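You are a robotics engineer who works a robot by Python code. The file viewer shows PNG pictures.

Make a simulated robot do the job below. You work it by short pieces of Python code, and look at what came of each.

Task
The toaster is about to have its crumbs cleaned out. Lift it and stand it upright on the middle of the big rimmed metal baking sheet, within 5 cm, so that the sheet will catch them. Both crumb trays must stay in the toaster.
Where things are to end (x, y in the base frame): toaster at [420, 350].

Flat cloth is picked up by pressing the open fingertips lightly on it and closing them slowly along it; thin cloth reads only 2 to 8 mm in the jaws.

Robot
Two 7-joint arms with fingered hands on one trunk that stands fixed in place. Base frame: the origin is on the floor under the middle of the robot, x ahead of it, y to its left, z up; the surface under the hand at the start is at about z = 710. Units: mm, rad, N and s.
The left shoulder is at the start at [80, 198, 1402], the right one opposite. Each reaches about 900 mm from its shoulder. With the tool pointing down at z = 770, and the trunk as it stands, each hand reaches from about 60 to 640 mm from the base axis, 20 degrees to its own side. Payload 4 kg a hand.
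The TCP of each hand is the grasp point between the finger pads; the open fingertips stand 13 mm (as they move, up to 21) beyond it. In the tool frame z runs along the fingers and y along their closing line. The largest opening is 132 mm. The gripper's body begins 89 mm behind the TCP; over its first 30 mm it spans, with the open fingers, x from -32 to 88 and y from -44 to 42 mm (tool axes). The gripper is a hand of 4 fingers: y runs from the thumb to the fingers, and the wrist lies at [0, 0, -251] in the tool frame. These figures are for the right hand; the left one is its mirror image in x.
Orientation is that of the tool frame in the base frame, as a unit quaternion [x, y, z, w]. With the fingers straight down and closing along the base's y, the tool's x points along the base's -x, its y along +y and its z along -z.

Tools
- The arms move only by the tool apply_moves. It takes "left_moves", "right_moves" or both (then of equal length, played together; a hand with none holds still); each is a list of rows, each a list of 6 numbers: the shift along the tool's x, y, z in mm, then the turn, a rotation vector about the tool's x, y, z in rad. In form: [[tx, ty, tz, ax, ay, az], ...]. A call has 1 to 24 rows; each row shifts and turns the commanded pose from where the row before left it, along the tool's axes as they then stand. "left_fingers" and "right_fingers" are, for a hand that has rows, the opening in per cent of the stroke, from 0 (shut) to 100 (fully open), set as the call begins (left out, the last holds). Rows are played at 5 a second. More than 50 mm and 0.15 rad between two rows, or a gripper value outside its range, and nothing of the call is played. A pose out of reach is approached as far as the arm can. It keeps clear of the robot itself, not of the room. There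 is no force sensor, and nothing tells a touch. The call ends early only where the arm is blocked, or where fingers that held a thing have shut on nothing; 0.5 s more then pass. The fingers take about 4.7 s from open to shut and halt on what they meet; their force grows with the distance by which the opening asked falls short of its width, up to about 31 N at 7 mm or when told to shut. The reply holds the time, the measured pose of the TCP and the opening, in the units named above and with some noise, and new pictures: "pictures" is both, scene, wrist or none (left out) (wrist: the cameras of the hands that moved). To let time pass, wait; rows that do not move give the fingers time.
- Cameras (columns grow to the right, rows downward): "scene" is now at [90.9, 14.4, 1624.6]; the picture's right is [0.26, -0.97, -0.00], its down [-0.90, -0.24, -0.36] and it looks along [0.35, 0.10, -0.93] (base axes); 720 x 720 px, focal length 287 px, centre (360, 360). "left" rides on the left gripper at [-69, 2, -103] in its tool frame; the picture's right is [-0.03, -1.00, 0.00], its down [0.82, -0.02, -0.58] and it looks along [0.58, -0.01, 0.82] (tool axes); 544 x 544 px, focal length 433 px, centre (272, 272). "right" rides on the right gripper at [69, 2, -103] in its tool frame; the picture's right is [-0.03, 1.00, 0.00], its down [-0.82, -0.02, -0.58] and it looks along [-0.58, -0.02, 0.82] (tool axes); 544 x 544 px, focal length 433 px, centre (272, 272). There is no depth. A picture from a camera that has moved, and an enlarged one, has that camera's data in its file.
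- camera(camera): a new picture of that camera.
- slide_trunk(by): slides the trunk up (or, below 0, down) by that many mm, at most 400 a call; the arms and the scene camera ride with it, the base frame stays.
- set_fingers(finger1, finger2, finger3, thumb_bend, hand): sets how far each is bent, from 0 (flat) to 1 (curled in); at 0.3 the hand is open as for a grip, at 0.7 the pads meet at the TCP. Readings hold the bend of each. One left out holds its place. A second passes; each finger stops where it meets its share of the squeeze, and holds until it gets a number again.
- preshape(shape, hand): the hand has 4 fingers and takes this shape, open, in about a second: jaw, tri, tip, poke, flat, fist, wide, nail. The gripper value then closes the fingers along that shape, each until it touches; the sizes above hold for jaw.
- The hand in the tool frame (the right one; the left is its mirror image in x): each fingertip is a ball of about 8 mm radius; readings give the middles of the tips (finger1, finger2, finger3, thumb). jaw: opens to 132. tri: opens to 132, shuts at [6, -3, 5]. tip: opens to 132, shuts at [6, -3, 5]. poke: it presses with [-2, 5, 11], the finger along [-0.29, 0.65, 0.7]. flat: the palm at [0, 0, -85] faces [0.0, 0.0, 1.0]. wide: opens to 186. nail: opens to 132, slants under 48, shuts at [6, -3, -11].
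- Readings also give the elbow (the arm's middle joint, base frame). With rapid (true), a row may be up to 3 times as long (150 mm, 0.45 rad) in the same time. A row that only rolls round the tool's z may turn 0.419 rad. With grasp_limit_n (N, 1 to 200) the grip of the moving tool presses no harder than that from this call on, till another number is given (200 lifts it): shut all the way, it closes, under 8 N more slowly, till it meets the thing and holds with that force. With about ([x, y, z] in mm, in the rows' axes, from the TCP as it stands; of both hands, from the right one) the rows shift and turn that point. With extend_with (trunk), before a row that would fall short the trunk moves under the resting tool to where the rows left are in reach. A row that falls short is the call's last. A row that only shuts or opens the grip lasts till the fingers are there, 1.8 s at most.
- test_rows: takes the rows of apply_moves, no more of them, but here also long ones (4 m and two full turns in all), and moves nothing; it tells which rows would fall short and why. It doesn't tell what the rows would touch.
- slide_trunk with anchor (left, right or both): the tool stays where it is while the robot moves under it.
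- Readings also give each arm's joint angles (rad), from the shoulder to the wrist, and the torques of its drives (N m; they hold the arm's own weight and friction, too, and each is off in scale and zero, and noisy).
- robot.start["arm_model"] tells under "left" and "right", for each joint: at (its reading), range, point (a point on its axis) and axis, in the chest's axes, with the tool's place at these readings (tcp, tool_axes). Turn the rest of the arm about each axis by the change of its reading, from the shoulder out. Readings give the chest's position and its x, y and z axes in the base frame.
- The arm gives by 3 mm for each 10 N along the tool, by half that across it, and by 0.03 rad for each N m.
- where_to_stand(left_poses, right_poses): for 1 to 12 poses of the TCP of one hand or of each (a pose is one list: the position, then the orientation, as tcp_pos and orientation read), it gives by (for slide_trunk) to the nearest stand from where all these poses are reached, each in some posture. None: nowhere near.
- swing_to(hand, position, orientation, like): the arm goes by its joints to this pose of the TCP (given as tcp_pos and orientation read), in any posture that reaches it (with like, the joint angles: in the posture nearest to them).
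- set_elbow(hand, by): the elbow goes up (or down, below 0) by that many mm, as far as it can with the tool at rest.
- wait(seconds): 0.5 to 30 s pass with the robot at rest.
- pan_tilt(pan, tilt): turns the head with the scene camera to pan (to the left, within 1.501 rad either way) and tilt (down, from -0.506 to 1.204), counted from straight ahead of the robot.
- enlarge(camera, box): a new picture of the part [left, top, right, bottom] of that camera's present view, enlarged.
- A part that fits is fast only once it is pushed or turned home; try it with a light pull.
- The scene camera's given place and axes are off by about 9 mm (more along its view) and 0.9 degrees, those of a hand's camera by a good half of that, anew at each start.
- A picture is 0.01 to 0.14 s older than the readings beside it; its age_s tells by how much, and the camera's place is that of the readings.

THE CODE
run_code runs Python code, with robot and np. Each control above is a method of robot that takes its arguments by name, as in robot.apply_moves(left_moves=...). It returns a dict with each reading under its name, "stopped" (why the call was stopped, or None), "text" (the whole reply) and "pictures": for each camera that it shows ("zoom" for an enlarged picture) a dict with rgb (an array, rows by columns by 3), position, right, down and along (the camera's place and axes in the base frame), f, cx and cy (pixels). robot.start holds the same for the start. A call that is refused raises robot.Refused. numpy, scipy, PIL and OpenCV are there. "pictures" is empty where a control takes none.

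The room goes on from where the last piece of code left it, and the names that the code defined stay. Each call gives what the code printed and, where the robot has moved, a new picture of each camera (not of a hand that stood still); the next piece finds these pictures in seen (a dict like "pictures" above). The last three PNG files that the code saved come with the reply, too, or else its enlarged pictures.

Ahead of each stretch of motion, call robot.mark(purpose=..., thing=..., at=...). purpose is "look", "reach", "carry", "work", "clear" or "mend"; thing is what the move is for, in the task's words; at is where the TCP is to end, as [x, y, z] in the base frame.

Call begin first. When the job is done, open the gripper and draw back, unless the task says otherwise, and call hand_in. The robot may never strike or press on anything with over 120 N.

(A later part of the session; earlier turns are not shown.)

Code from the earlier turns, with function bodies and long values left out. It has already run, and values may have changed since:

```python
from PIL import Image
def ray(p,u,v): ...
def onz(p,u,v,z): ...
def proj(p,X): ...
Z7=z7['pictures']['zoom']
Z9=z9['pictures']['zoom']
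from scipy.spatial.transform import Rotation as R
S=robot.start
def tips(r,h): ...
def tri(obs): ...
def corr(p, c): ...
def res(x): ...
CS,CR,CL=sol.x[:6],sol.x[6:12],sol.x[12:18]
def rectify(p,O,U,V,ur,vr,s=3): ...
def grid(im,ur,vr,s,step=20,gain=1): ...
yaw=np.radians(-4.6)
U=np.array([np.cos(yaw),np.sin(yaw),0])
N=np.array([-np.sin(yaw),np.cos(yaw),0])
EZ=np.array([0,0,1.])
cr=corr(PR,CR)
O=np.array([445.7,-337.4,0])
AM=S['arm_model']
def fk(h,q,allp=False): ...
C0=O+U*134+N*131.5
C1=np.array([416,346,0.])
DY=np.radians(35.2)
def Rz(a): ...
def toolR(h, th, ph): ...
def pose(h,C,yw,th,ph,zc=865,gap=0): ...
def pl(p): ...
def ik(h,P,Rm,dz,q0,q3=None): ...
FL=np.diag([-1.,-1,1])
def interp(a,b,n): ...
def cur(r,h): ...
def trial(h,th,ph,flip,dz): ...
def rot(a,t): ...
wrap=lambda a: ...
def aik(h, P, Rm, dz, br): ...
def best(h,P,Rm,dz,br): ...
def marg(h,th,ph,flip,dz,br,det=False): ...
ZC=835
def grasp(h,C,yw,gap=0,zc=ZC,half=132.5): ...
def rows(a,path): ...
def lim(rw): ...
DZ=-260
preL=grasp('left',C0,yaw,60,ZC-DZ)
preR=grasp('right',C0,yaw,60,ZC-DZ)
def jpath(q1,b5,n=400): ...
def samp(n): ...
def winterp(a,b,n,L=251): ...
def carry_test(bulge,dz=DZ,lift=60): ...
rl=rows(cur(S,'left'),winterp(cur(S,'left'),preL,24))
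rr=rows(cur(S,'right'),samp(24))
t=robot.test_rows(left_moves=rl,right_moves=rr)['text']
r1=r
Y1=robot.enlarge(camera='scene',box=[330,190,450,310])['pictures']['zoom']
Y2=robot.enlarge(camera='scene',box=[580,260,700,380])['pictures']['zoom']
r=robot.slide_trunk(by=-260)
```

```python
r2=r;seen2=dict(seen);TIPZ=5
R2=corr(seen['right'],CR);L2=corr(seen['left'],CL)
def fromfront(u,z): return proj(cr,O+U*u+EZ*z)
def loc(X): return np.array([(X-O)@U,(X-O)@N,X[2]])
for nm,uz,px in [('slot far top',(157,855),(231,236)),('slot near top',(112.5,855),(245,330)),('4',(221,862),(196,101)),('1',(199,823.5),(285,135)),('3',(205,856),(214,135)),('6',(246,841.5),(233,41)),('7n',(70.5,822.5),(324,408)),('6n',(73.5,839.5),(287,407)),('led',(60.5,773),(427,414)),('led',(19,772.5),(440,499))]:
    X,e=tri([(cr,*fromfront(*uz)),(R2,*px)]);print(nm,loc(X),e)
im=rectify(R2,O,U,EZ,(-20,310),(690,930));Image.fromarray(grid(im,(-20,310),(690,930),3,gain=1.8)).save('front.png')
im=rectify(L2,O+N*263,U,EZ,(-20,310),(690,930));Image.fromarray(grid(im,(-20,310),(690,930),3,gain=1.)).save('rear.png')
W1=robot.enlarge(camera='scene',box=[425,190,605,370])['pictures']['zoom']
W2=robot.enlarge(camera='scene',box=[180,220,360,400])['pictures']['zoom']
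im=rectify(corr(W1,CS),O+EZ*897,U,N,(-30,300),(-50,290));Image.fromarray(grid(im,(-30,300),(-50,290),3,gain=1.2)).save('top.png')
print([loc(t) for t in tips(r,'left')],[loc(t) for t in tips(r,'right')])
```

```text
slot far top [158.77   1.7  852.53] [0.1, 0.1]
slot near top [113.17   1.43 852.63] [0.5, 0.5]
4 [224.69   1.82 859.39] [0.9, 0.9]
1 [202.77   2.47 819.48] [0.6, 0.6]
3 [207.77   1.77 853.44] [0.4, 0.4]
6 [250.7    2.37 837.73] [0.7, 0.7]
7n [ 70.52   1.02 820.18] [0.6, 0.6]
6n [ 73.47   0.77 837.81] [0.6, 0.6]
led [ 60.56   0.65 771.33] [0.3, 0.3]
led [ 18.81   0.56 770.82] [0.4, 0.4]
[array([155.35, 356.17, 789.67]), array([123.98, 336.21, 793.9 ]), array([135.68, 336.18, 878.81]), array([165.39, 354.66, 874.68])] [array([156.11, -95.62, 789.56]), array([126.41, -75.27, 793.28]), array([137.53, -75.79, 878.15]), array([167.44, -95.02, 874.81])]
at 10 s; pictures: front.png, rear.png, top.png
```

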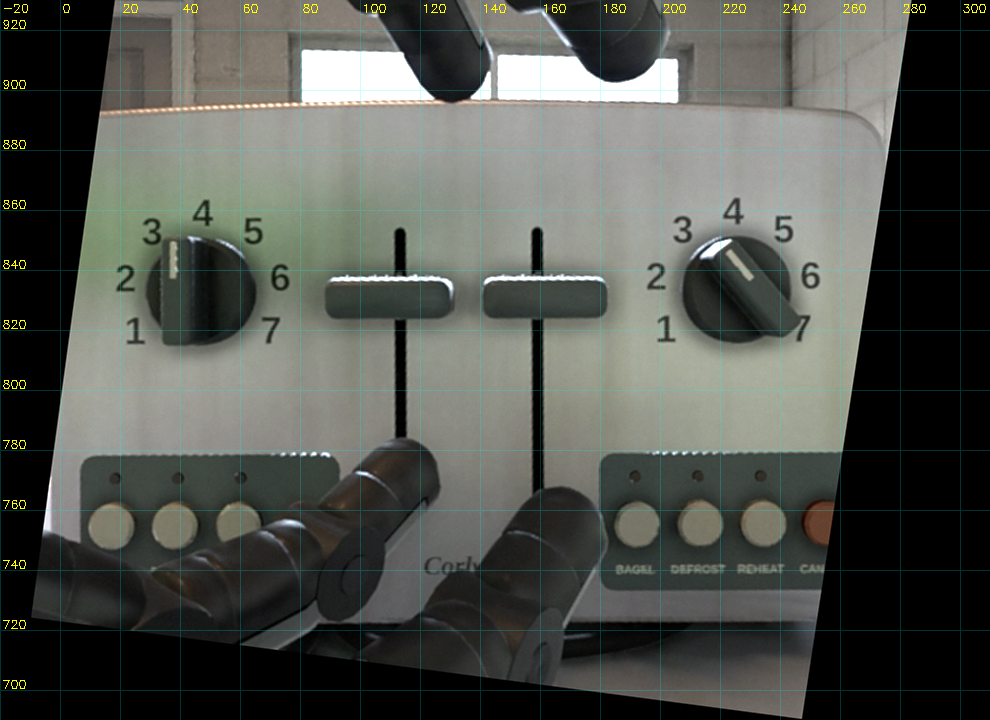

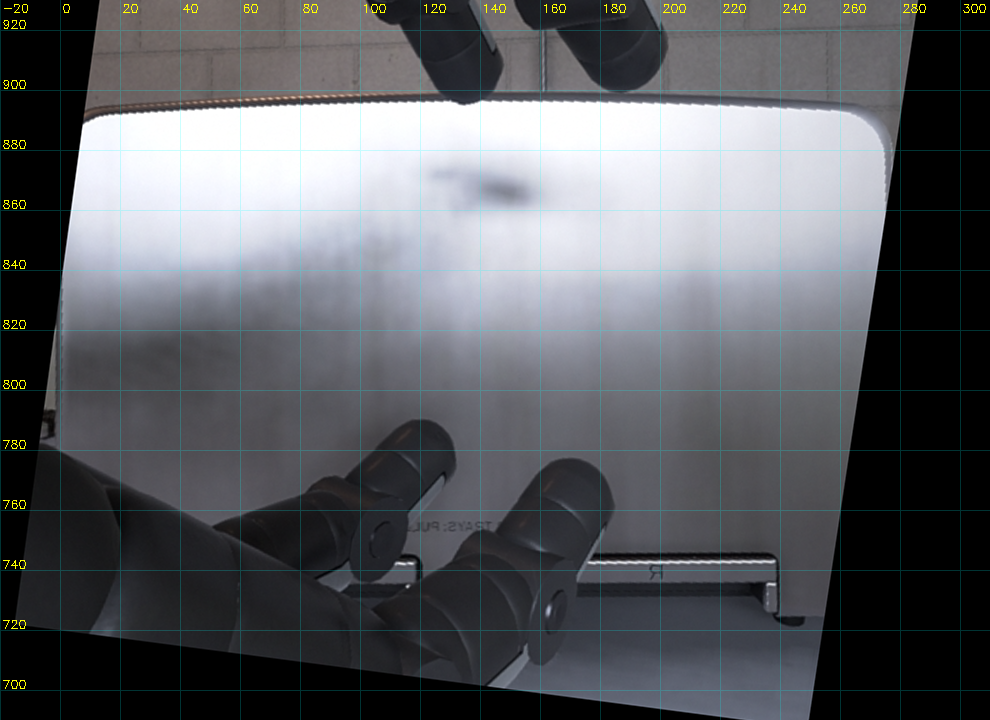

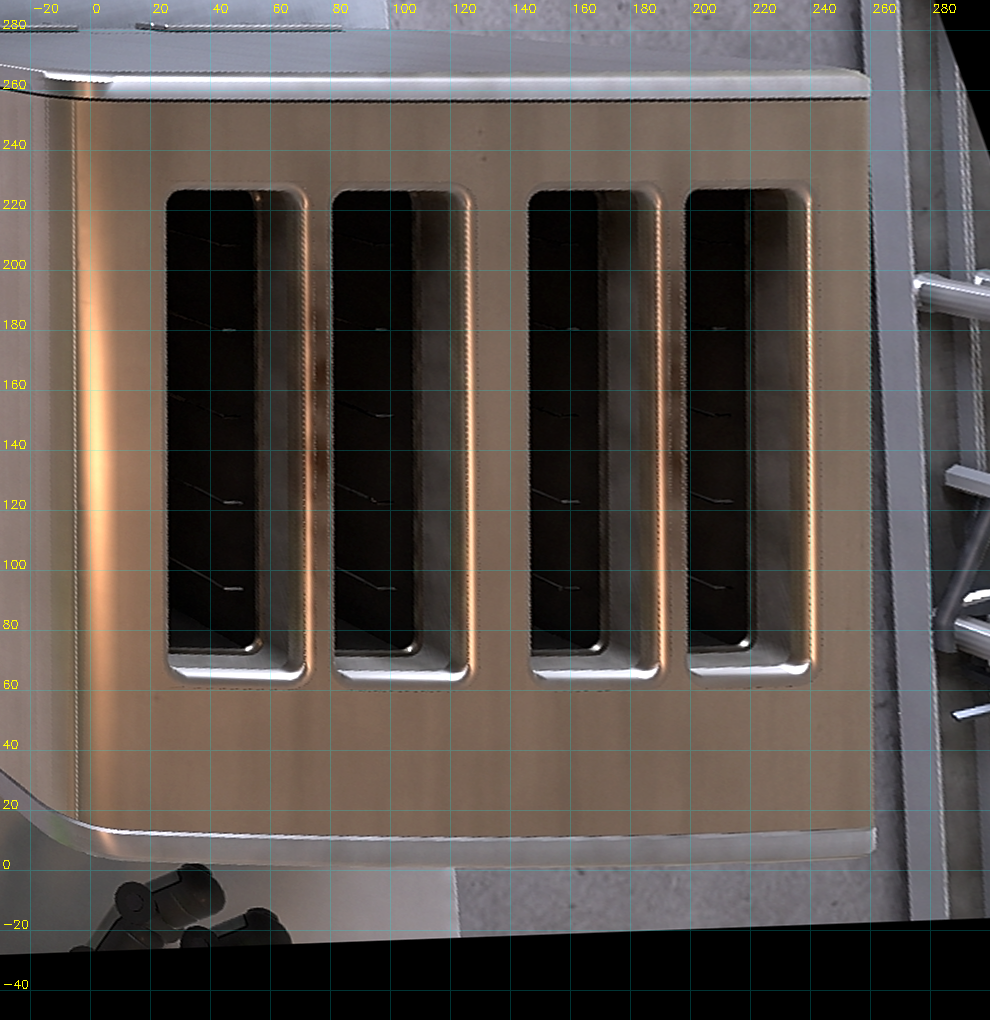

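```python
C0=O+U*136.5+N*133.3;C0[2]=0;yw0=np.radians(-4.3);ZC=831
def hold(h,C,yw,sq,zc):
    p,Rm=grasp(h,C,yw,-sq,zc,half=132)
    return p+Rz(yw)@np.array([0.275*max(sq,0),0,0]),Rm
cmd={h:cur(r,h) for h in('left','right')}
cmd={'left':(cmd['left'][0],preL[1]),'right':(cmd['right'][0],preR[1])}
def go(paths,**k):
    global r
    r=robot.apply_moves(**{h+'_moves':rows(cmd[h],p) for h,p in paths.items()},**k)
    for h,p in paths.items(): cmd[h]=p[-1]
    print('stopped',r['stopped'],'clock',r['clock'],'chest',r['chest position'])
    for h in paths:
        c=cur(r,h);print(h,c[0],'err',c[0]-cmd[h][0],'rot',np.degrees(R.from_matrix(c[1]@cmd[h][1].T).as_rotvec()))
        print('  tips',r[h+'_fingertips'],r[h+'_opening']);print('  q',r[h+'_joint angles'],'tau',r[h+'_joint torques'],'elbow',r[h+'_elbow'])
    return r
def lin(a,b,ts):
    rv=R.from_matrix(b[1]@a[1].T).as_rotvec()
    return [(a[0]+(b[0]-a[0])*t,R.from_rotvec(rv*t).as_matrix()@a[1]) for t in ts]
paths={h:lin(cmd[h],hold(h,C0,yw0,-12,ZC),[.3,.7,1])+[hold(h,C0,yw0,s,ZC) for s in(-4,0,3,6)] for h in cmd}
robot.mark(purpose='reach',thing='toaster',at=[float(x) for x in paths['right'][-1][0]])
r3=go(paths)
print([loc(t) for t in tips(r,'left')],[loc(t) for t in tips(r,'right')])
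```

```text
stopped None clock 12.2 chest [2.8, 0.1, 1144.7]
left [618.2 -59.9 829.8] err [0.82 8.71 0.3 ] rot [-0.03 -0.05 -0.25]
  tips [[-18.7, 42.9, 5.4], [18.6, 44.0, 3.5], [17.5, -42.9, 4.6], [-17.6, -42.7, 6.4]] 69.8
  q [-0.089, -0.143, 0.815, 0.946, 1.772, -1.145, 2.084] tau [-11.99, 11.94, 11.67, 7.11, 1.29, -1.74, 0.07] elbow [187.6, 188.7, 864.7]
right [ 590.9 -370.   830.7] err [-4.24 -5.58  1.2 ] rot [ 0.11 -0.24  0.16]
  tips [[17.8, 42.8, 4.9], [-18.1, 45.1, 4.3], [-17.9, -42.4, 4.3], [18.0, -43.2, 5.8]] 70.3
  q [0.805, 0.63, -0.155, 1.127, 2.239, -2.122, 2.419] tau [-12.55, 12.14, 9.58, 5.35, 2.05, -0.9, -0.08] elbow [224.9, -347.3, 876.6]
[array([162.88, 296.41, 784.97]), array([131.02, 277.1 , 787.76]), array([143.04, 276.85, 873.83]), array([172.88, 295.01, 869.99])] [array([159.73, -26.54, 786.12]), array([129.41,  -7.21, 787.43]), array([139.88,  -7.43, 874.3 ]), array([170.52, -26.01, 871.45])]
at 12 s; pictures: scene, right, left
```

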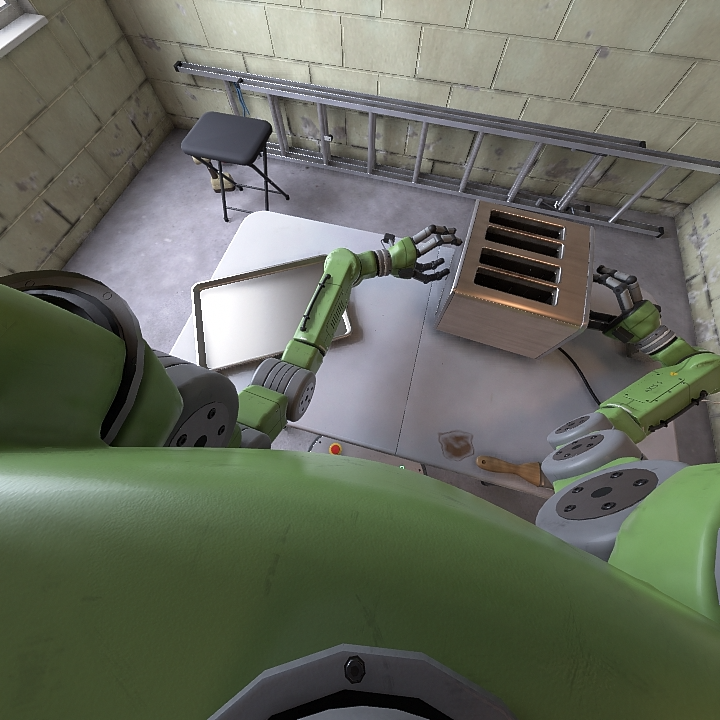

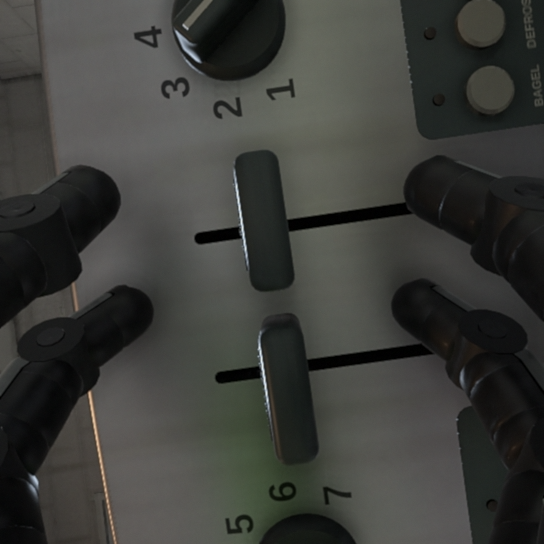

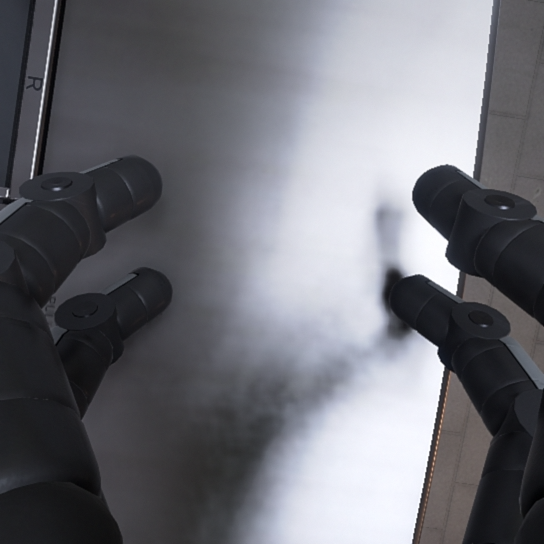

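```python
def jac(h,q):
    m=AM[h];Rm=np.eye(3);A=[]
    for i in range(7):
        a=np.array(m['axis'][i]);a=a/np.linalg.norm(a);A.append(Rm@a);Rm=Rm@rot(a,q[i]-m['at'][i])
    p,rr_,P=fk(h,q,True);return np.array(A),P/1000,p/1000,rr_
def gbasis(h,q):
    A,P,p,T=jac(h,q);B=[]
    for X,n in((P[2],2),(P[3],3),(P[5],4),(p-T[:,2]*.13,7)):
        t=np.array([A[i]@np.cross(X-P[i],[0,0,9.81]) if i<n else 0 for i in range(7)]);B.append(t)
    return np.array(B).T
GM={}
for h in cmd:
    B=np.vstack([gbasis(h,x[h+'_joint angles']) for x in(S,r1,r2)]);y=np.concatenate([x[h+'_joint torques'] for x in(S,r1,r2)])
    GM[h]=np.linalg.lstsq(B,y,rcond=None)[0];print(GM[h],np.abs(B@GM[h]-y).max())
def force(r,h):
    q=r[h+'_joint angles'];A,P,p,T=jac(h,q);c=p+T@np.array([-18 if h=='right' else 18,0,5])/1000
    J=np.array([np.cross(A[i],c-P[i]) for i in range(7)]);t=np.array(r[h+'_joint torques'])-gbasis(h,q)@GM[h]
    w=np.array([1,1,1,1.5,2,2,2.])
    x=np.linalg.lstsq(np.vstack([np.c_[J,A]*w[:,None],np.c_[np.zeros((3,3)),np.eye(3)*1.5]]),np.r_[t*w,0,0,0],rcond=None)[0];return x
print([force(r,h) for h in cmd])
SQ=11
paths={h:[hold(h,C0,yw0,s,ZC+dz) for s,dz in((8.5,0),(SQ,0),(SQ,2),(SQ,6),(SQ,11),(SQ,16))] for h in cmd}
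robot.mark(purpose='carry',thing='toaster',at=[float(x) for x in paths['right'][-1][0]])
r4=go(paths);print([force(r,h) for h in cmd])
print([loc(t) for t in tips(r,'left')],[loc(t) for t in tips(r,'right')])
```

```text
[2.08 1.24 1.43 0.86] 0.7388957785029157
[-0.88  3.4   0.85  1.07] 0.5486238816267868
[array([  1.37, -23.49,  -0.75,  -0.05,   0.03,  -0.22]), array([ 2.69, 23.83,  1.89, -0.14, -0.02,  0.17])]
stopped None clock 13.9 chest [5.0, -1.8, 1145.2]
left [619.7 -59.5 838.6] err [ 1.32 14.2  -6.9 ] rot [ 0.25  0.19 -0.07]
  tips [[-18.7, 42.9, 5.4], [19.2, 51.3, 5.8], [17.7, -34.2, 5.2], [-17.6, -42.7, 6.4]] 70.6
  q [-0.087, -0.164, 0.85, 0.967, 1.742, -1.148, 2.129] tau [-21.01, 15.41, 16.95, 11.61, 3.66, -1.98, 0.23] elbow [188.9, 188.4, 873.5]
right [ 593.4 -371.1  841.7] err [ -3.49 -11.56  -3.8 ] rot [-0.62  0.1   0.29]
  tips [[17.8, 42.8, 4.9], [-17.4, 50.2, 5.1], [-17.6, -33.6, 4.1], [18.0, -43.2, 5.8]] 69.8
  q [0.805, 0.609, -0.131, 1.18, 2.241, -2.131, 2.475] tau [-20.84, 12.55, 12.17, 8.5, 5.71, -0.1, 0.16] elbow [223.8, -343.7, 873.0]
[array([ -2.48, -38.99,   8.75,   0.01,   0.01,   0.18]), array([-0.54, 42.14, 14.1 , -0.11, -0.02, -0.06])]
[array([164.12, 297.18, 793.74]), array([132.2 , 275.54, 789.23]), array([143.83, 276.57, 873.95]), array([174.52, 295.42, 878.7 ])] [array([162.1 , -28.  , 797.14]), array([132.14,  -8.5 , 793.15]), array([141.71,  -8.21, 876.41]), array([173.31, -26.32, 882.4 ])]
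at 14 s; pictures: scene, right, left
```

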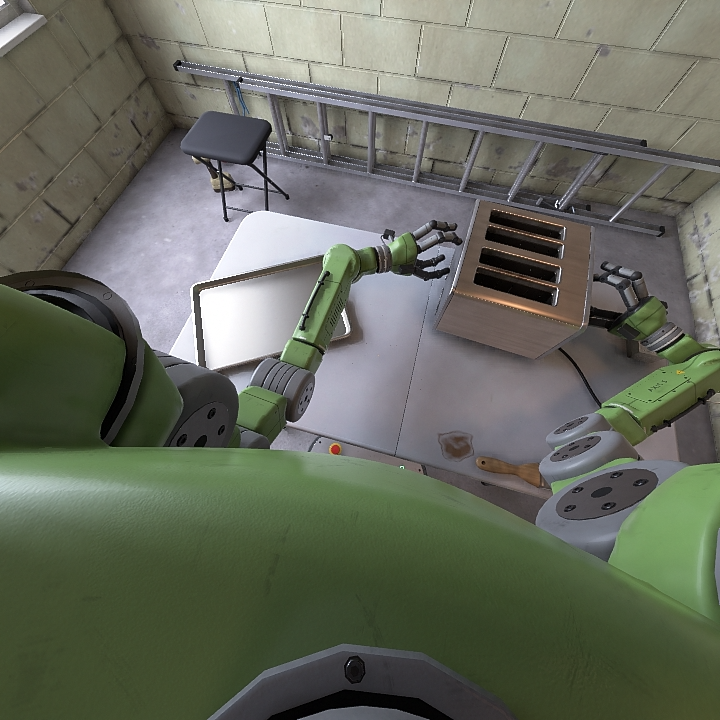

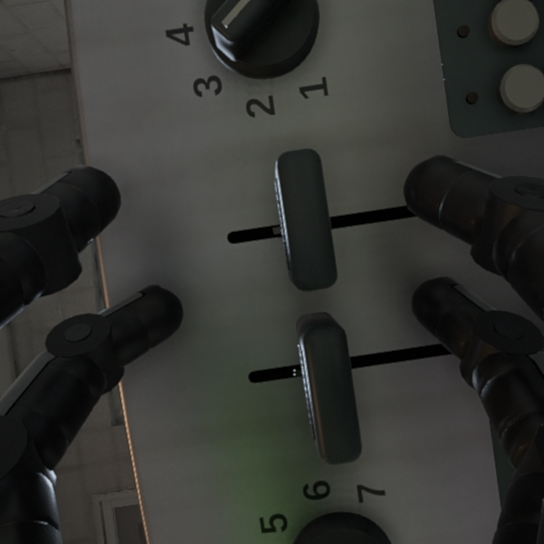

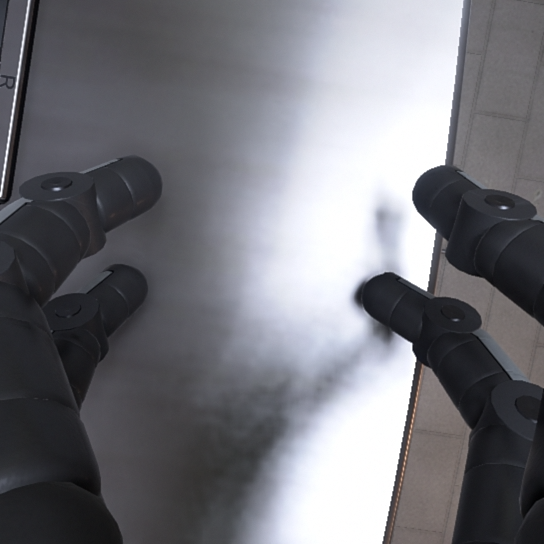

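```python
FP=np.array([[158.8,1.6,852.5],[113.2,1.3,852.6],[202.8,1.9,819.5],[191.5,1.8,771.2],[212.3,1.9,771.2]])
def onplane(p,u,v,P0,n):
    o,d=ray(p,u,v);return o+d*((P0-o)@n)/(d@n)
p=corr(seen['right'],CR)
print([loc(onplane(p,*uv,O+N*1.0,N)) for uv in[(233,238),(254,377),(471,98),(467,31)]])
paths={h:[hold(h,C0,yw0,SQ,ZC+dz) for dz in(21,26)] for h in cmd}
robot.mark(purpose='carry',thing='toaster',at=[float(x) for x in paths['right'][-1][0]])
r5=go(paths);print([force(r,h) for h in cmd])
print([loc(t) for t in tips(r,'left')],[loc(t) for t in tips(r,'right')])
```

```text
[array([158.17,   1.  , 853.75]), array([111.76,   1.  , 853.47]), array([192.17,   1.  , 770.73]), array([213.58,   1.  , 769.29])]
stopped None clock 14.8 chest [5.3, -0.7, 1143.3]
left [621.  -61.7 848.6] err [ 2.62 12.   -6.9 ] rot [ 2.14  0.02 -0.18]
  tips [[-18.7, 42.9, 5.4], [17.6, 44.1, 3.8], [17.8, -59.6, 4.8], [-17.6, -42.7, 6.4]] 76.4
  q [-0.098, -0.171, 0.883, 0.976, 1.689, -1.152, 2.171] tau [-16.1, 13.86, 15.71, 10.86, 4.72, -0.51, 0.99] elbow [184.7, 185.8, 875.9]
right [ 594.5 -368.3  853.7] err [-2.39 -8.76 -1.8 ] rot [-2.8  -0.26  0.5 ]
  tips [[17.8, 42.8, 4.9], [-18.2, 44.8, 3.9], [-17.8, -52.0, 5.1], [18.0, -43.2, 5.8]] 74.0
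  q [0.799, 0.597, -0.108, 1.225, 2.227, -2.138, 2.501] tau [-15.89, 11.19, 9.88, 5.52, 4.79, 0.89, 0.94] elbow [222.4, -344.7, 876.8]
[array([ -4.96, -28.55,   8.24,  -0.73,   0.44,   0.34]), array([ 0.99, 31.87,  6.42,  0.93,  0.17, -0.09])]
[array([165.62, 296.54, 803.97]), array([134.76, 277.42, 805.95]), array([148.14, 272.68, 908.68]), array([175.99, 291.96, 888.83])] [array([163.41, -26.73, 809.52]), array([132.71,  -7.8 , 810.06]), array([144.67,  -2.22, 905.97]), array([173.81, -21.83, 894.75])]
at 15 s; pictures: scene, right, left
```

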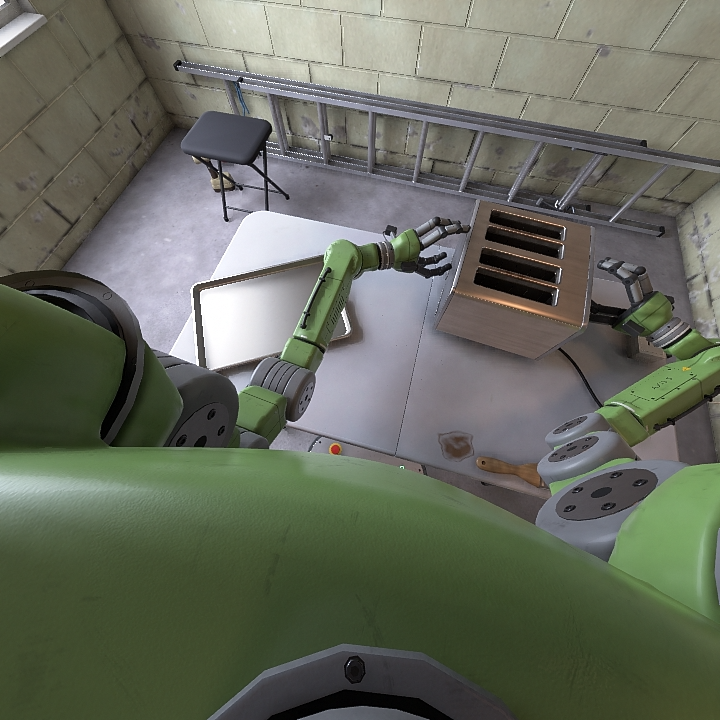

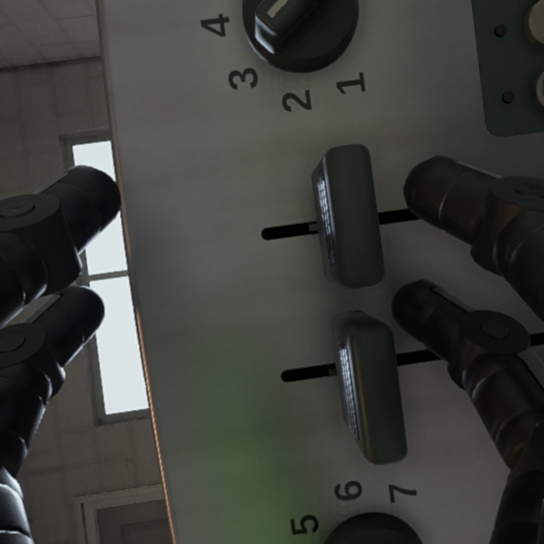

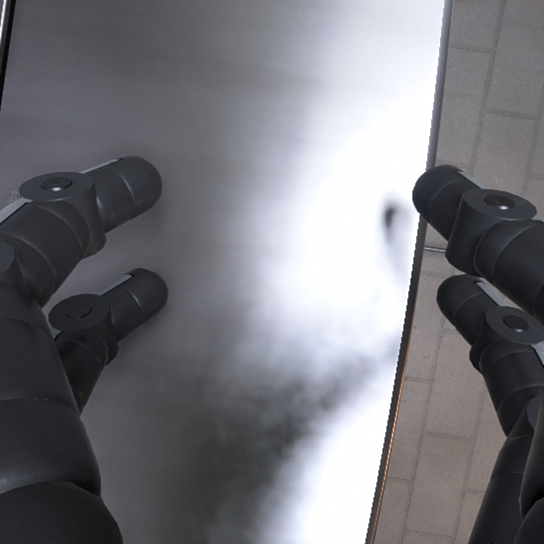

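```python
x=robot.enlarge(camera='scene',box=[390,195,510,315]);print(x['text'])
x=robot.enlarge(camera='right',box=[0,220,200,420])
x=robot.enlarge(camera='right',box=[320,220,520,420])
print(r5['text'])
```

```text
6.00 times; it has an f, cx and cy of its own
clock: 14.8
left_tcp_pos: [621.0, -61.7, 848.6]
left_orientation: [-0.218, 0.709, -0.655, 0.143]
left_opening: 76.4
left_shape: jaw
left_bend: [0.49, 0.48, 0.38, 0.49]
left_fingertips: [[-18.7, 42.9, 5.4], [17.6, 44.1, 3.8], [17.8, -59.6, 4.8], [-17.6, -42.7, 6.4]]
left_joint angles: [-0.098, -0.171, 0.883, 0.976, 1.689, -1.152, 2.171]
left_joint torques: [-16.1, 13.86, 15.71, 10.86, 4.72, -0.51, 0.99]
left_elbow: [184.7, 185.8, 875.9]
right_tcp_pos: [594.5, -368.3, 853.7]
right_orientation: [0.694, -0.264, 0.195, -0.64]
right_opening: 74.0
right_shape: jaw
right_bend: [0.49, 0.48, 0.43, 0.48]
right_fingertips: [[17.8, 42.8, 4.9], [-18.2, 44.8, 3.9], [-17.8, -52.0, 5.1], [18.0, -43.2, 5.8]]
right_joint angles: [0.799, 0.597, -0.108, 1.225, 2.227, -2.138, 2.501]
right_joint torques: [-15.89, 11.19, 9.88, 5.52, 4.79, 0.89, 0.94]
right_elbow: [222.4, -344.7, 876.8]
left joints allow a turn about the tool's z of: [5.236, -1.222]
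right joints allow a turn about the tool's z of: [0.524, -5.411]
trunk travel left (down, up): [-554.0, 286.0]
chest position: [5.3, -0.7, 1143.3]
chest axes: [[1.0, 0.0003, -0.0044], [-0.0003, 1.0, 0.0013], [0.0044, -0.0013, 1.0]]
head pan, tilt: [0.265, 1.201]
at 15 s; pictures: 112_zoom.png, 113_zoom.png, 114_zoom.png
```

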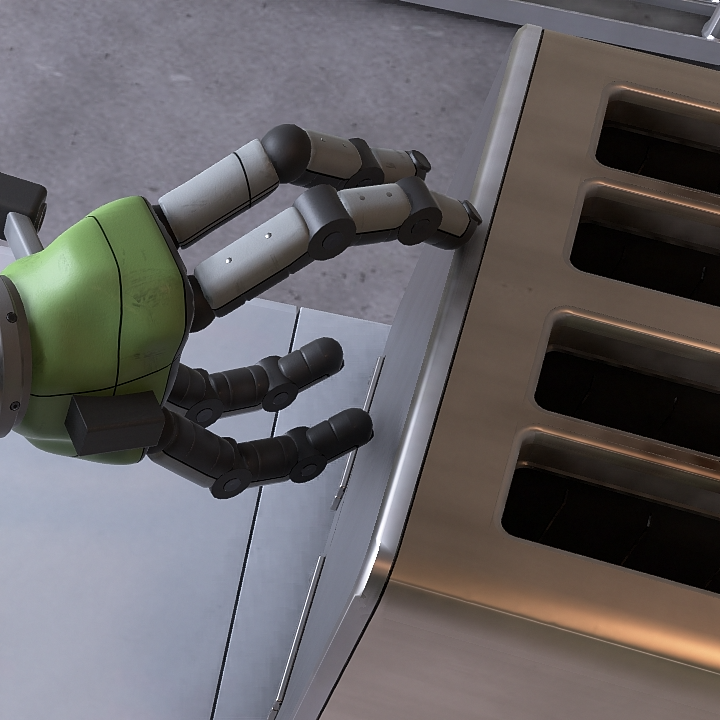

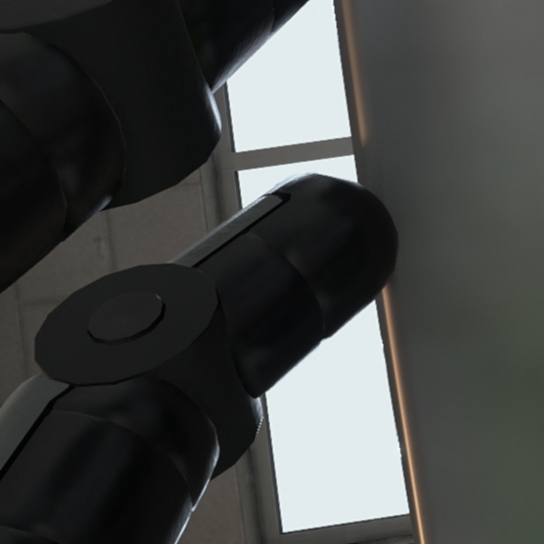

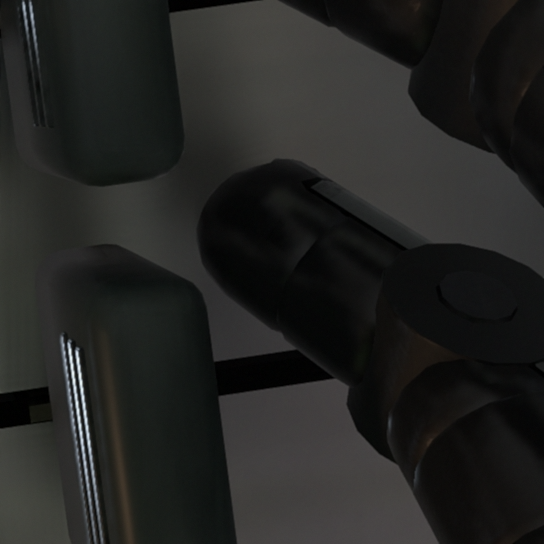

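```python
ims=[]
for cam,box in(('scene',[440,212,480,252]),('scene',[425,248,465,288]),('scene',[590,245,630,285])):
    x=robot.enlarge(camera=cam,box=box)['pictures']['zoom'];ims.append(x['rgb'])
g=lambda a:(255*(np.asarray(a)/255.)**.6).astype(np.uint8)
Image.fromarray(g(np.hstack(ims))).save('a.png')
a=Image.fromarray(g(Y1['rgb'])).crop((460,150,660,350)).resize((800,800),Image.LANCZOS)
b=Image.fromarray(g(Y2['rgb'])).crop((230,60,430,260)).resize((800,800),Image.LANCZOS)
Image.fromarray(np.hstack([a,b])).save('b.png')
a=Image.fromarray(g(Z7['rgb'])).crop((320,340,500,520)).resize((800,800),Image.LANCZOS)
b=Image.fromarray(g(Z9['rgb'])).crop((230,200,410,380)).resize((800,800),Image.LANCZOS)
Image.fromarray(np.hstack([a,b])).save('c.png')
```

```text
at 15 s; pictures: b.png, c.png
```

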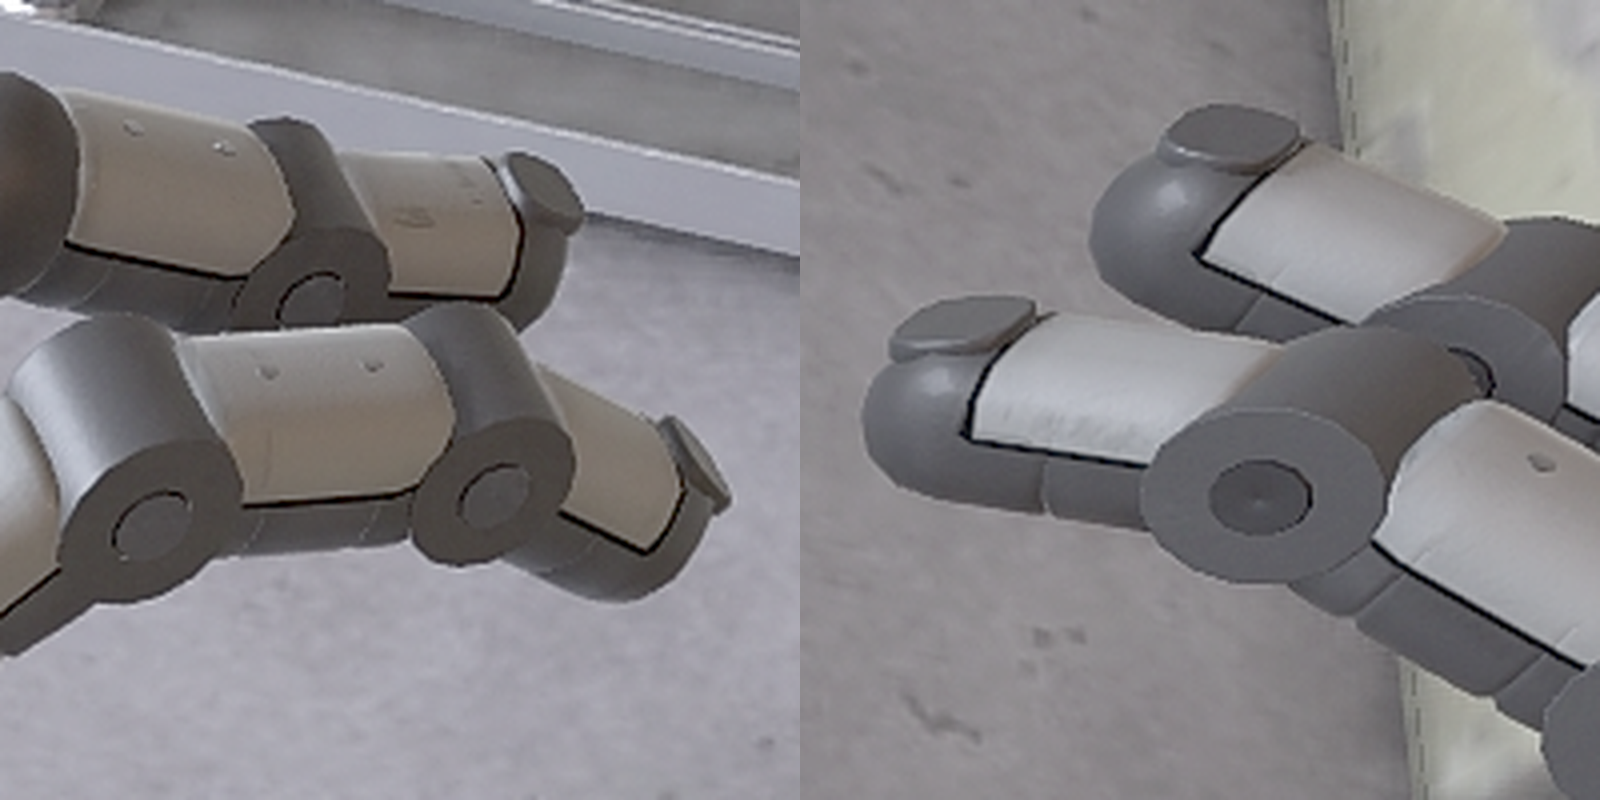

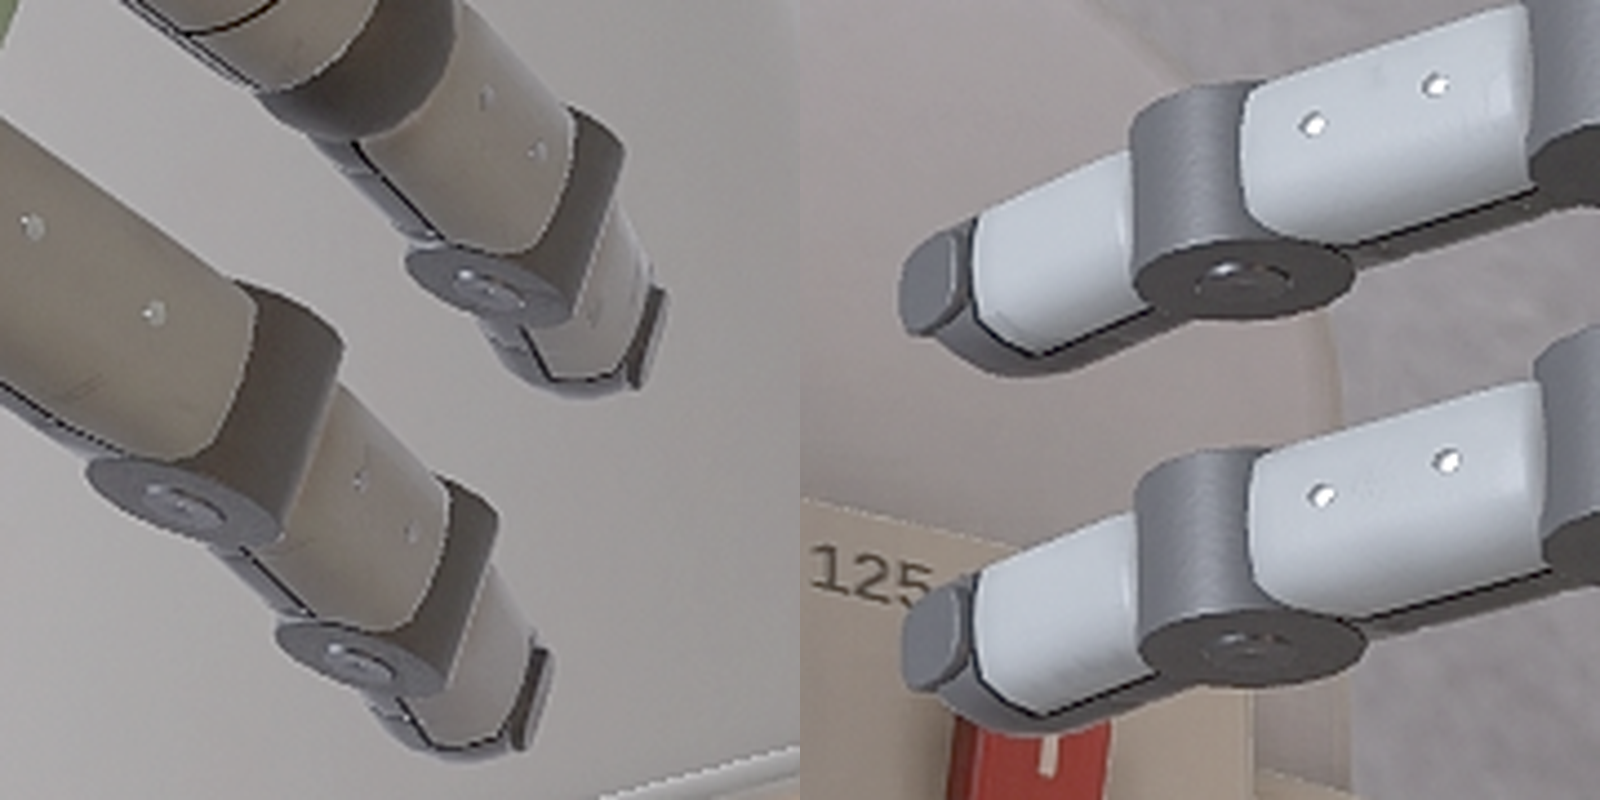

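```python
C0=O+U*136.5+N*134.3;C0[2]=0
def hold2(h,C,yw,sq,zc,th=77,ph=20):
    s=1 if h=='right' else -1
    Rm=Rz(yw)@toolR(h,*np.radians([th,ph]))@FL
    c=C+Rz(yw)@np.array([0,-s*(132.7+8-sq),zc])
    return c-Rm@np.array([-s*18,0,5]),Rm
Z2_=867
for ph in (10,20,30):
  for up in (70,120):
    for h in cmd:
        ms=[best(h,*hold2(h,C0,yw0,0,Z2_,ph=ph),-258,-1)]+[best(h,*hold2(h,C0+(C1-C0)*t+np.array([40,12,0])*np.sin(np.pi*t),yw0+DY*t,0,Z2_+70,ph=ph),-258+up,-1) for t in(0,.25,.5,.75,1)]+[best(h,*hold2(h,C1,yw0+DY,0,Z2_+10,ph=ph),-258+up,-1)]
        print(ph,up,h,np.array([m for m,q in ms]),ms[0][1],ms[5][1])
for ph,up in((10,120),(20,70),(20,120),(30,70),(30,0)):
    paths={}
    for h in cmd:
        p=[hold(h,C0,yw0,-45,ZC+20),hold2(h,C0,yw0,-40,Z2_+5,ph=ph),hold2(h,C0,yw0,10,Z2_,ph=ph),hold2(h,C0,yw0,10,Z2_+15,ph=ph)]
        p+=[hold2(h,C0+(C1-C0)*t+np.array([40,12,0])*np.sin(np.pi*t),yw0+DY*t,10,Z2_+70-up,ph=ph) for t in np.linspace(0,1,11)]
        p+=[hold2(h,C1,yw0+DY,10,Z2_-up,ph=ph),hold2(h,C1,yw0+DY,-30,Z2_+10-up,ph=ph),hold2(h,C1,yw0+DY,-50,Z2_+80-up,ph=ph)]
        paths[h]=p
    print(ph,up,robot.test_rows(**{h+'_moves':rows(cmd[h],p) for h,p in paths.items()})['text'].split('left fingertips')[0])
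```

```text
10 70 left [ 0.62  0.62  0.38  0.23 -0.13 -9.    0.26] [-0.38  0.38  1.1   0.54  0.97 -2.24 -2.  ] None
10 70 right [0.43 0.43 0.4  0.44 0.5  0.63 0.72] [ 0.47  0.28  1.3   0.4   1.23 -2.43 -2.51] [-0.69  0.42  1.1   0.48  1.   -2.23 -2.15]
10 120 left [0.62 0.74 0.54 0.36 0.26 0.22 0.39] [-0.38  0.38  1.1   0.54  0.97 -2.24 -2.  ] [ 1.03 -0.54  1.6   0.99  1.41 -2.64 -2.41]
10 120 right [0.43 0.45 0.53 0.56 0.63 0.72 0.75] [ 0.47  0.28  1.3   0.4   1.23 -2.43 -2.51] [-0.69  0.37  1.    0.56  0.93 -2.12 -2.23]
20 70 left [0.73 0.73 0.52 0.37 0.26 0.2  0.38] [-0.4   0.2   1.1   0.82  0.84 -2.13 -2.08] [ 1.09 -0.61  1.6   1.23  1.53 -2.67 -2.39]
20 70 right [0.45 0.45 0.48 0.54 0.58 0.73 0.75] [ 0.5   0.12  1.2   0.8   1.27 -2.39 -2.55] [-0.7   0.22  1.1   0.78  0.91 -2.14 -2.22]
20 120 left [0.73 0.84 0.66 0.56 0.46 0.36 0.39] [-0.4   0.2   1.1   0.82  0.84 -2.13 -2.08] [ 1.09 -0.66  1.5   1.25  1.33 -2.43 -2.63]
20 120 right [0.45 0.46 0.52 0.59 0.68 0.76 0.73] [ 0.5   0.12  1.2   0.8   1.27 -2.39 -2.55] [-0.7   0.26  0.8   1.03  0.89 -2.1  -2.25]
30 70 left [0.83 0.83 0.67 0.58 0.49 0.39 0.37] [-0.43  0.08  1.    1.12  0.7  -2.   -2.17] [ 1.16 -0.65  1.4   1.52  1.48 -2.47 -2.59]
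30 70 right [0.47 0.47 0.52 0.61 0.68 0.75 0.71] [ 0.54  0.14  0.8   1.34  1.36 -2.39 -2.53] [-0.71  0.19  0.8   1.26  0.85 -2.1  -2.26]
30 120 left [0.83 0.84 0.77 0.68 0.54 0.38 0.38] [-0.43  0.08  1.    1.12  0.7  -2.   -2.17] [ 1.16 -0.48  1.    1.73  1.45 -2.44 -2.63]
30 120 right [0.47 0.47 0.53 0.61 0.68 0.74 0.6 ] [ 0.54  0.14  0.8   1.34  1.36 -2.39 -2.53] [-0.71  0.45  0.1   1.7   0.85 -2.09 -2.26]
10 120 left hand would fall short: row 2, 3, 4, 5, 6, 7, 8, 9, 10, 11, 12, 13, 14, 15, 16, 17, 18 (row 2: joint 3, 7 at its end (1 is at the shoulder); short by 16.0 mm and 0.82 rad; another posture of the arm reaches the last pose; with extend_with the robot looks for a place from which the rows are in reach)
right hand would fall short: row 2, 3, 4, 5, 6, 7, 8, 9, 10, 11, 12, 13, 14, 15, 16, 17, 18 (row 2: joint 4, 7 at its end (1 is at the shoulder); short by 10.0 mm and 0.454 rad; the last pose is in reach with the trunk moved by -150.0 mm; with extend_with the robot looks for a place from which the rows are in reach)

20 70 left hand would fall short: row 2, 3, 4, 5, 6, 7, 8, 9, 10, 11, 12, 13, 14, 15, 16, 17, 18 (row 2: joint 3, 7 at its end (1 is at the shoulder); short by 15.0 mm and 0.681 rad; another posture of the arm reaches the last pose; with extend_with the robot looks for a place from which the rows are in reach)
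right hand would fall short: row 2, 3, 4, 5, 6, 7, 8, 9, 10, 11, 12, 13, 14, 15, 16, 17, 18 (row 2: joint 3, 7 at its end (1 is at the shoulder); short by 7.0 mm and 0.279 rad; the last pose is in reach with the trunk moved by -100.0 mm; with extend_with the robot looks for a place from which the rows are in reach)

20 120 left hand would fall short: row 2, 3, 4, 5, 6, 7, 8, 9, 10, 11, 12, 13, 14, 15, 16, 17, 18 (row 2: joint 3, 7 at its end (1 is at the shoulder); short by 15.0 mm and 0.681 rad; another posture of the arm reaches the last pose; with extend_with the robot looks for a place from which the rows are in reach)
right hand would fall short: row 2, 3, 4, 5, 6, 7, 8, 9, 10, 11, 12, 13, 14, 15, 16, 17, 18 (row 2: joint 3, 7 at its end (1 is at the shoulder); short by 7.0 mm and 0.279 rad; the last pose is in reach with the trunk moved by -150.0 mm; with extend_with the robot looks for a place from which the rows are in reach)

30 70 left hand would fall short: row 2, 3, 4, 5, 6, 7, 8, 9, 10, 11, 12, 13, 14, 15, 16, 17, 18 (row 2: joint 3, 7 at its end (1 is at the shoulder); short by 14.0 mm and 0.541 rad; another posture of the arm reaches the last pose; with extend_with the robot looks for a place from which the rows are in reach)
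right hand would fall short: row 2, 3, 4, 5, 6, 7, 8, 9, 10, 11, 12, 13, 14, 15, 16, 17, 18 (row 2: joint 3, 7 at its end (1 is at the shoulder); short by 6.0 mm and 0.175 rad; the last pose is in reach with the trunk moved by -100.0 mm; with extend_with the robot looks for a place from which the rows are in reach)

30 0 left hand would fall short: row 2, 3, 4, 5, 6, 7, 8, 9, 10, 11, 12, 13, 14, 15, 16, 17, 18 (row 2: joint 3, 7 at its end (1 is at the shoulder); short by 14.0 mm and 0.541 rad; another posture of the arm reaches the last pose; with extend_with the robot looks for a place from which the rows are in reach)
right hand would fall short: row 2, 3, 4, 5, 6, 7, 8, 9, 10, 11, 12, 13, 14, 15, 16, 17, 18 (row 2: joint 3, 7 at its end (1 is at the shoulder); short by 6.0 mm and 0.175 rad; the last pose is in reach with the trunk moved by -50.0 mm; with extend_with the robot looks for a place from which the rows are in reach)
at 15 s; pictures: scene
```

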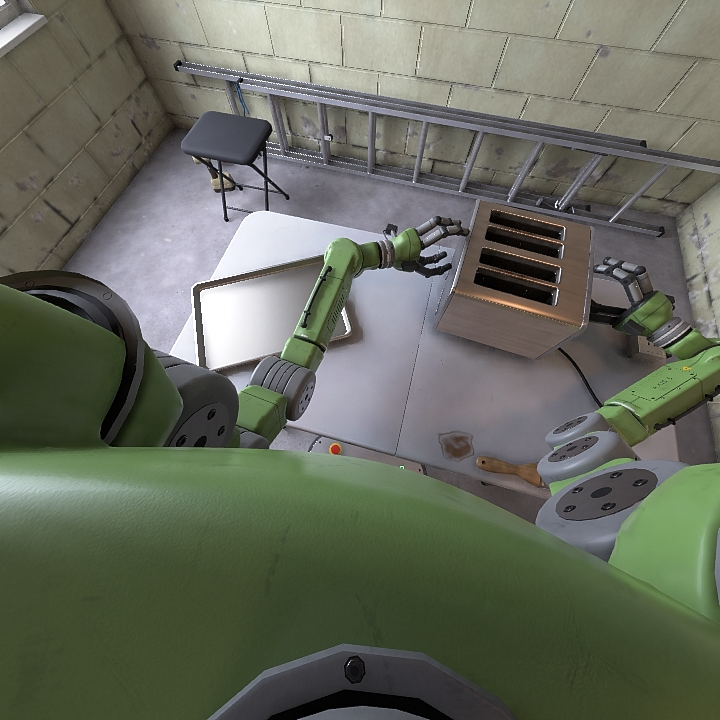

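```python
def hold2(h,C,yw,sq,zc,th=82,ph=23):
    s=1 if h=='right' else -1
    Rm=Rz(yw)@toolR(h,*np.radians([th,ph]))
    c=C+Rz(yw)@np.array([0,-s*(132.7+8-sq),zc])
    return c-Rm@np.array([s*18,0,5]),Rm
def handpts(h,y):
    s=1 if h=='right' else -1;P=[]
    for x in(-18,18):
        for g in(-1,1):
            for yy,z,rad in((y,5,9),(y+6,-5,9),(y+12,-15,10),(y*.6+26,-45,12),(y*.3+24,-68,11)): P.append((x,g*yy,z,rad))
    P+=[(s*70,0,-105,24),(0,0,-125,45),(-s*40,0,-110,20),(0,0,-180,40),(0,0,-251,50)]
    return np.array(P,float)
BOX=[((0,1,723),(274,267,898)),((95,-34,825),(177,1,838)),((30,-23,815),(65,1,851)),((206,-23,815),(241,1,851)),((30,267,728),(240,277,746))]
def clear(h,p,y):
    H=handpts(h,y);X=np.array([loc(p[0]+p[1]@a[:3]) for a in H])
    return min((np.linalg.norm(np.maximum(np.maximum(np.array(a)-X,X-np.array(b)),0),axis=1)-H[:,3]).min() for a,b in BOX)
def regrip(h):
    s=1 if h=='right' else -1;out=-s*N
    a=cmd[h];b=hold2(h,C0,yw0,-10,Z2_)
    rv=R.from_matrix(b[1]@a[1].T).as_rotvec();print(h,np.linalg.norm(rv),a[1].T@rv)
    ts=np.r_[0,0,np.cumsum([.5]+[1]*20+[.6])];ts/=ts[-1]
    back=50 if h=='left' else 62
    off=np.interp(np.arange(24),[0,1,2,4,12,18,23],[18,38,48,back,back-12,22,0])
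    up=np.interp(np.arange(24),[0,2,8,17,23],[0,0,22,22,0])
    return [(a[0]+(b[0]-a[0])*t+out*o+EZ*u,R.from_rotvec(rv*t).as_matrix()@a[1]) for t,o,u in zip(ts,off,up)]
RG={h:regrip(h) for h in cmd}
for h in cmd: print(lim(rows(cmd[h],RG[h])),np.array([clear(h,p,43 if i<8 else 28) for i,p in enumerate(RG[h])]).round())
print(robot.test_rows(**{h+'_moves':rows(cmd[h],p) for h,p in RG.items()})['text'])
for up in(0,70,120):
    paths={}
    for h in cmd:
        p=RG[h][3::4]+[hold2(h,C0,yw0,10,Z2_),hold2(h,C0,yw0,10,Z2_+15)]
        p+=[hold2(h,C0+(C1-C0)*t+np.array([20,6,0])*np.sin(np.pi*t),yw0+DY*t,10,Z2_+70-up) for t in np.linspace(0,1,11)]
        p+=[hold2(h,C1,yw0+DY,10,Z2_-up),hold2(h,C1,yw0+DY,-30,Z2_+10-up),hold2(h,C1,yw0+DY,-50,Z2_+80-up)]
        paths[h]=p
    print(up,robot.test_rows(**{h+'_moves':rows(cmd[h],p) for h,p in paths.items()})['text'].split('left fingertips')[0])
```

```text
left 2.605268537687952 [-0.95  1.15  2.14]
right 2.605268537687951 [-0.95 -1.15 -2.14]
(24, np.float64(20.0), np.float64(0.123)) [ 4. 24. 33. 33. 33. 31. 29. 28. 34. 34. 32. 29. 27. 24. 21. 19. 18. 17.
 16. 14. 13. 12. 11.  9.]
(24, np.float64(20.0), np.float64(0.123)) [ 2.  2.  8. 18. 30. 34. 38. 41. 40. 43. 44. 41. 39. 34. 29. 25. 22. 19.
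 16. 14. 13. 11. 11.  8.]
every row is in reach
left fingertips at the last pose, as now bent (base frame): [[643.0, -66.0, 884.0], [651.0, -31.0, 882.0], [562.0, -25.0, 843.0], [564.0, -61.0, 849.0]]
right fingertips at the last pose, as now bent (base frame): [[619.0, -366.0, 885.0], [621.0, -401.0, 881.0], [539.0, -395.0, 846.0], [541.0, -360.0, 851.0]]
0 left hand would fall short: row 16, 17, 18, 19, 20, 21, 22 (row 16: the arm would meet the robot's body; short by 17.0 mm and 0.017 rad; the last pose is in reach with the trunk moved by 50.0 mm; with extend_with the robot looks for a place from which the rows are in reach)

70 every row is in reach

120 every row is in reach
at 15 s; pictures: scene
```

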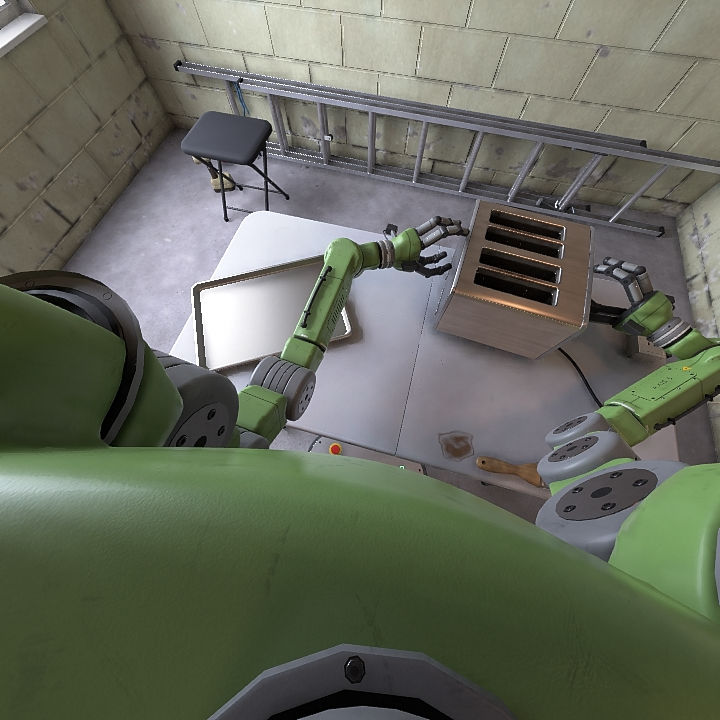

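```python
dn=np.interp(np.arange(24),[0,1,2,4,10,23],[5,16,19,15,0,0])
RG['right']=[(p[0]-EZ*d_,p[1]) for p,d_ in zip(RG['right'],dn)]
print(np.array([clear('right',p,max(25,43-3.5*(i+1))) for i,p in enumerate(RG['right'])]).round())
t=robot.test_rows(**{h+'_moves':rows(cmd[h],p) for h,p in RG.items()})['text'];assert t.startswith('every row'),t
robot.mark(purpose='mend',thing='toaster',at=[float(x) for x in RG['right'][-1][0]])
r6=go(RG,left_fingers=26,right_fingers=26)
print([loc(t) for t in tips(r,'left')],[loc(t) for t in tips(r,'right')]);print([force(r,h) for h in cmd])
```

```text
[ 3. 11. 14. 18. 26. 29. 31. 34. 38. 41. 45. 43. 41. 36. 31. 27. 23. 20.
 17. 15. 13. 12. 11.  8.]
stopped None clock 21.2 chest [3.6, -2.0, 1142.7]
left [604.2 -46.9 869.1] err [-0.07 -1.24 -0.15] rot [-0.02 -0.13  0.13]
  tips [[-18.0, 25.3, 5.1], [17.9, 25.1, 5.1], [17.7, -25.9, 5.1], [-18.1, -24.7, 4.8]] 34.7
  q [-0.438, 0.26, 0.855, 1.131, 0.824, -2.29, 1.166] tau [0.3, 15.38, 11.93, 6.12, -0.18, 0.36, 0.1] elbow [268.5, 110.4, 935.1]
right [ 577.1 -382.2  869.3] err [-1.79  0.95  0.05] rot [-0.07 -0.01 -0.08]
  tips [[18.2, 25.7, 4.7], [-18.6, 26.0, 4.6], [-17.8, -25.4, 5.2], [18.0, -25.7, 4.6]] 34.7
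  q [0.487, 0.206, 0.829, 1.276, 1.367, -2.588, 0.785] tau [-0.38, 13.12, 13.46, 4.87, 0.57, 0.26, 0.0] elbow [251.9, -288.2, 922.7]
[array([159.1 , 283.93, 876.7 ]), array([160.61, 319.49, 872.02]), array([113.7 , 318.93, 852.01]), array([112.99, 283.52, 857.35])] [array([158.98, -15.34, 877.37]), array([161.36, -51.79, 872.91]), array([114.24, -51.12, 852.37]), array([111.65, -15.76, 857.34])]
[array([ 3.33, -0.83, -0.35,  0.1 ,  0.11,  0.07]), array([-6.41,  3.51,  0.46,  0.03, -0.09, -0.01])]
at 21 s; pictures: scene, right, left
```

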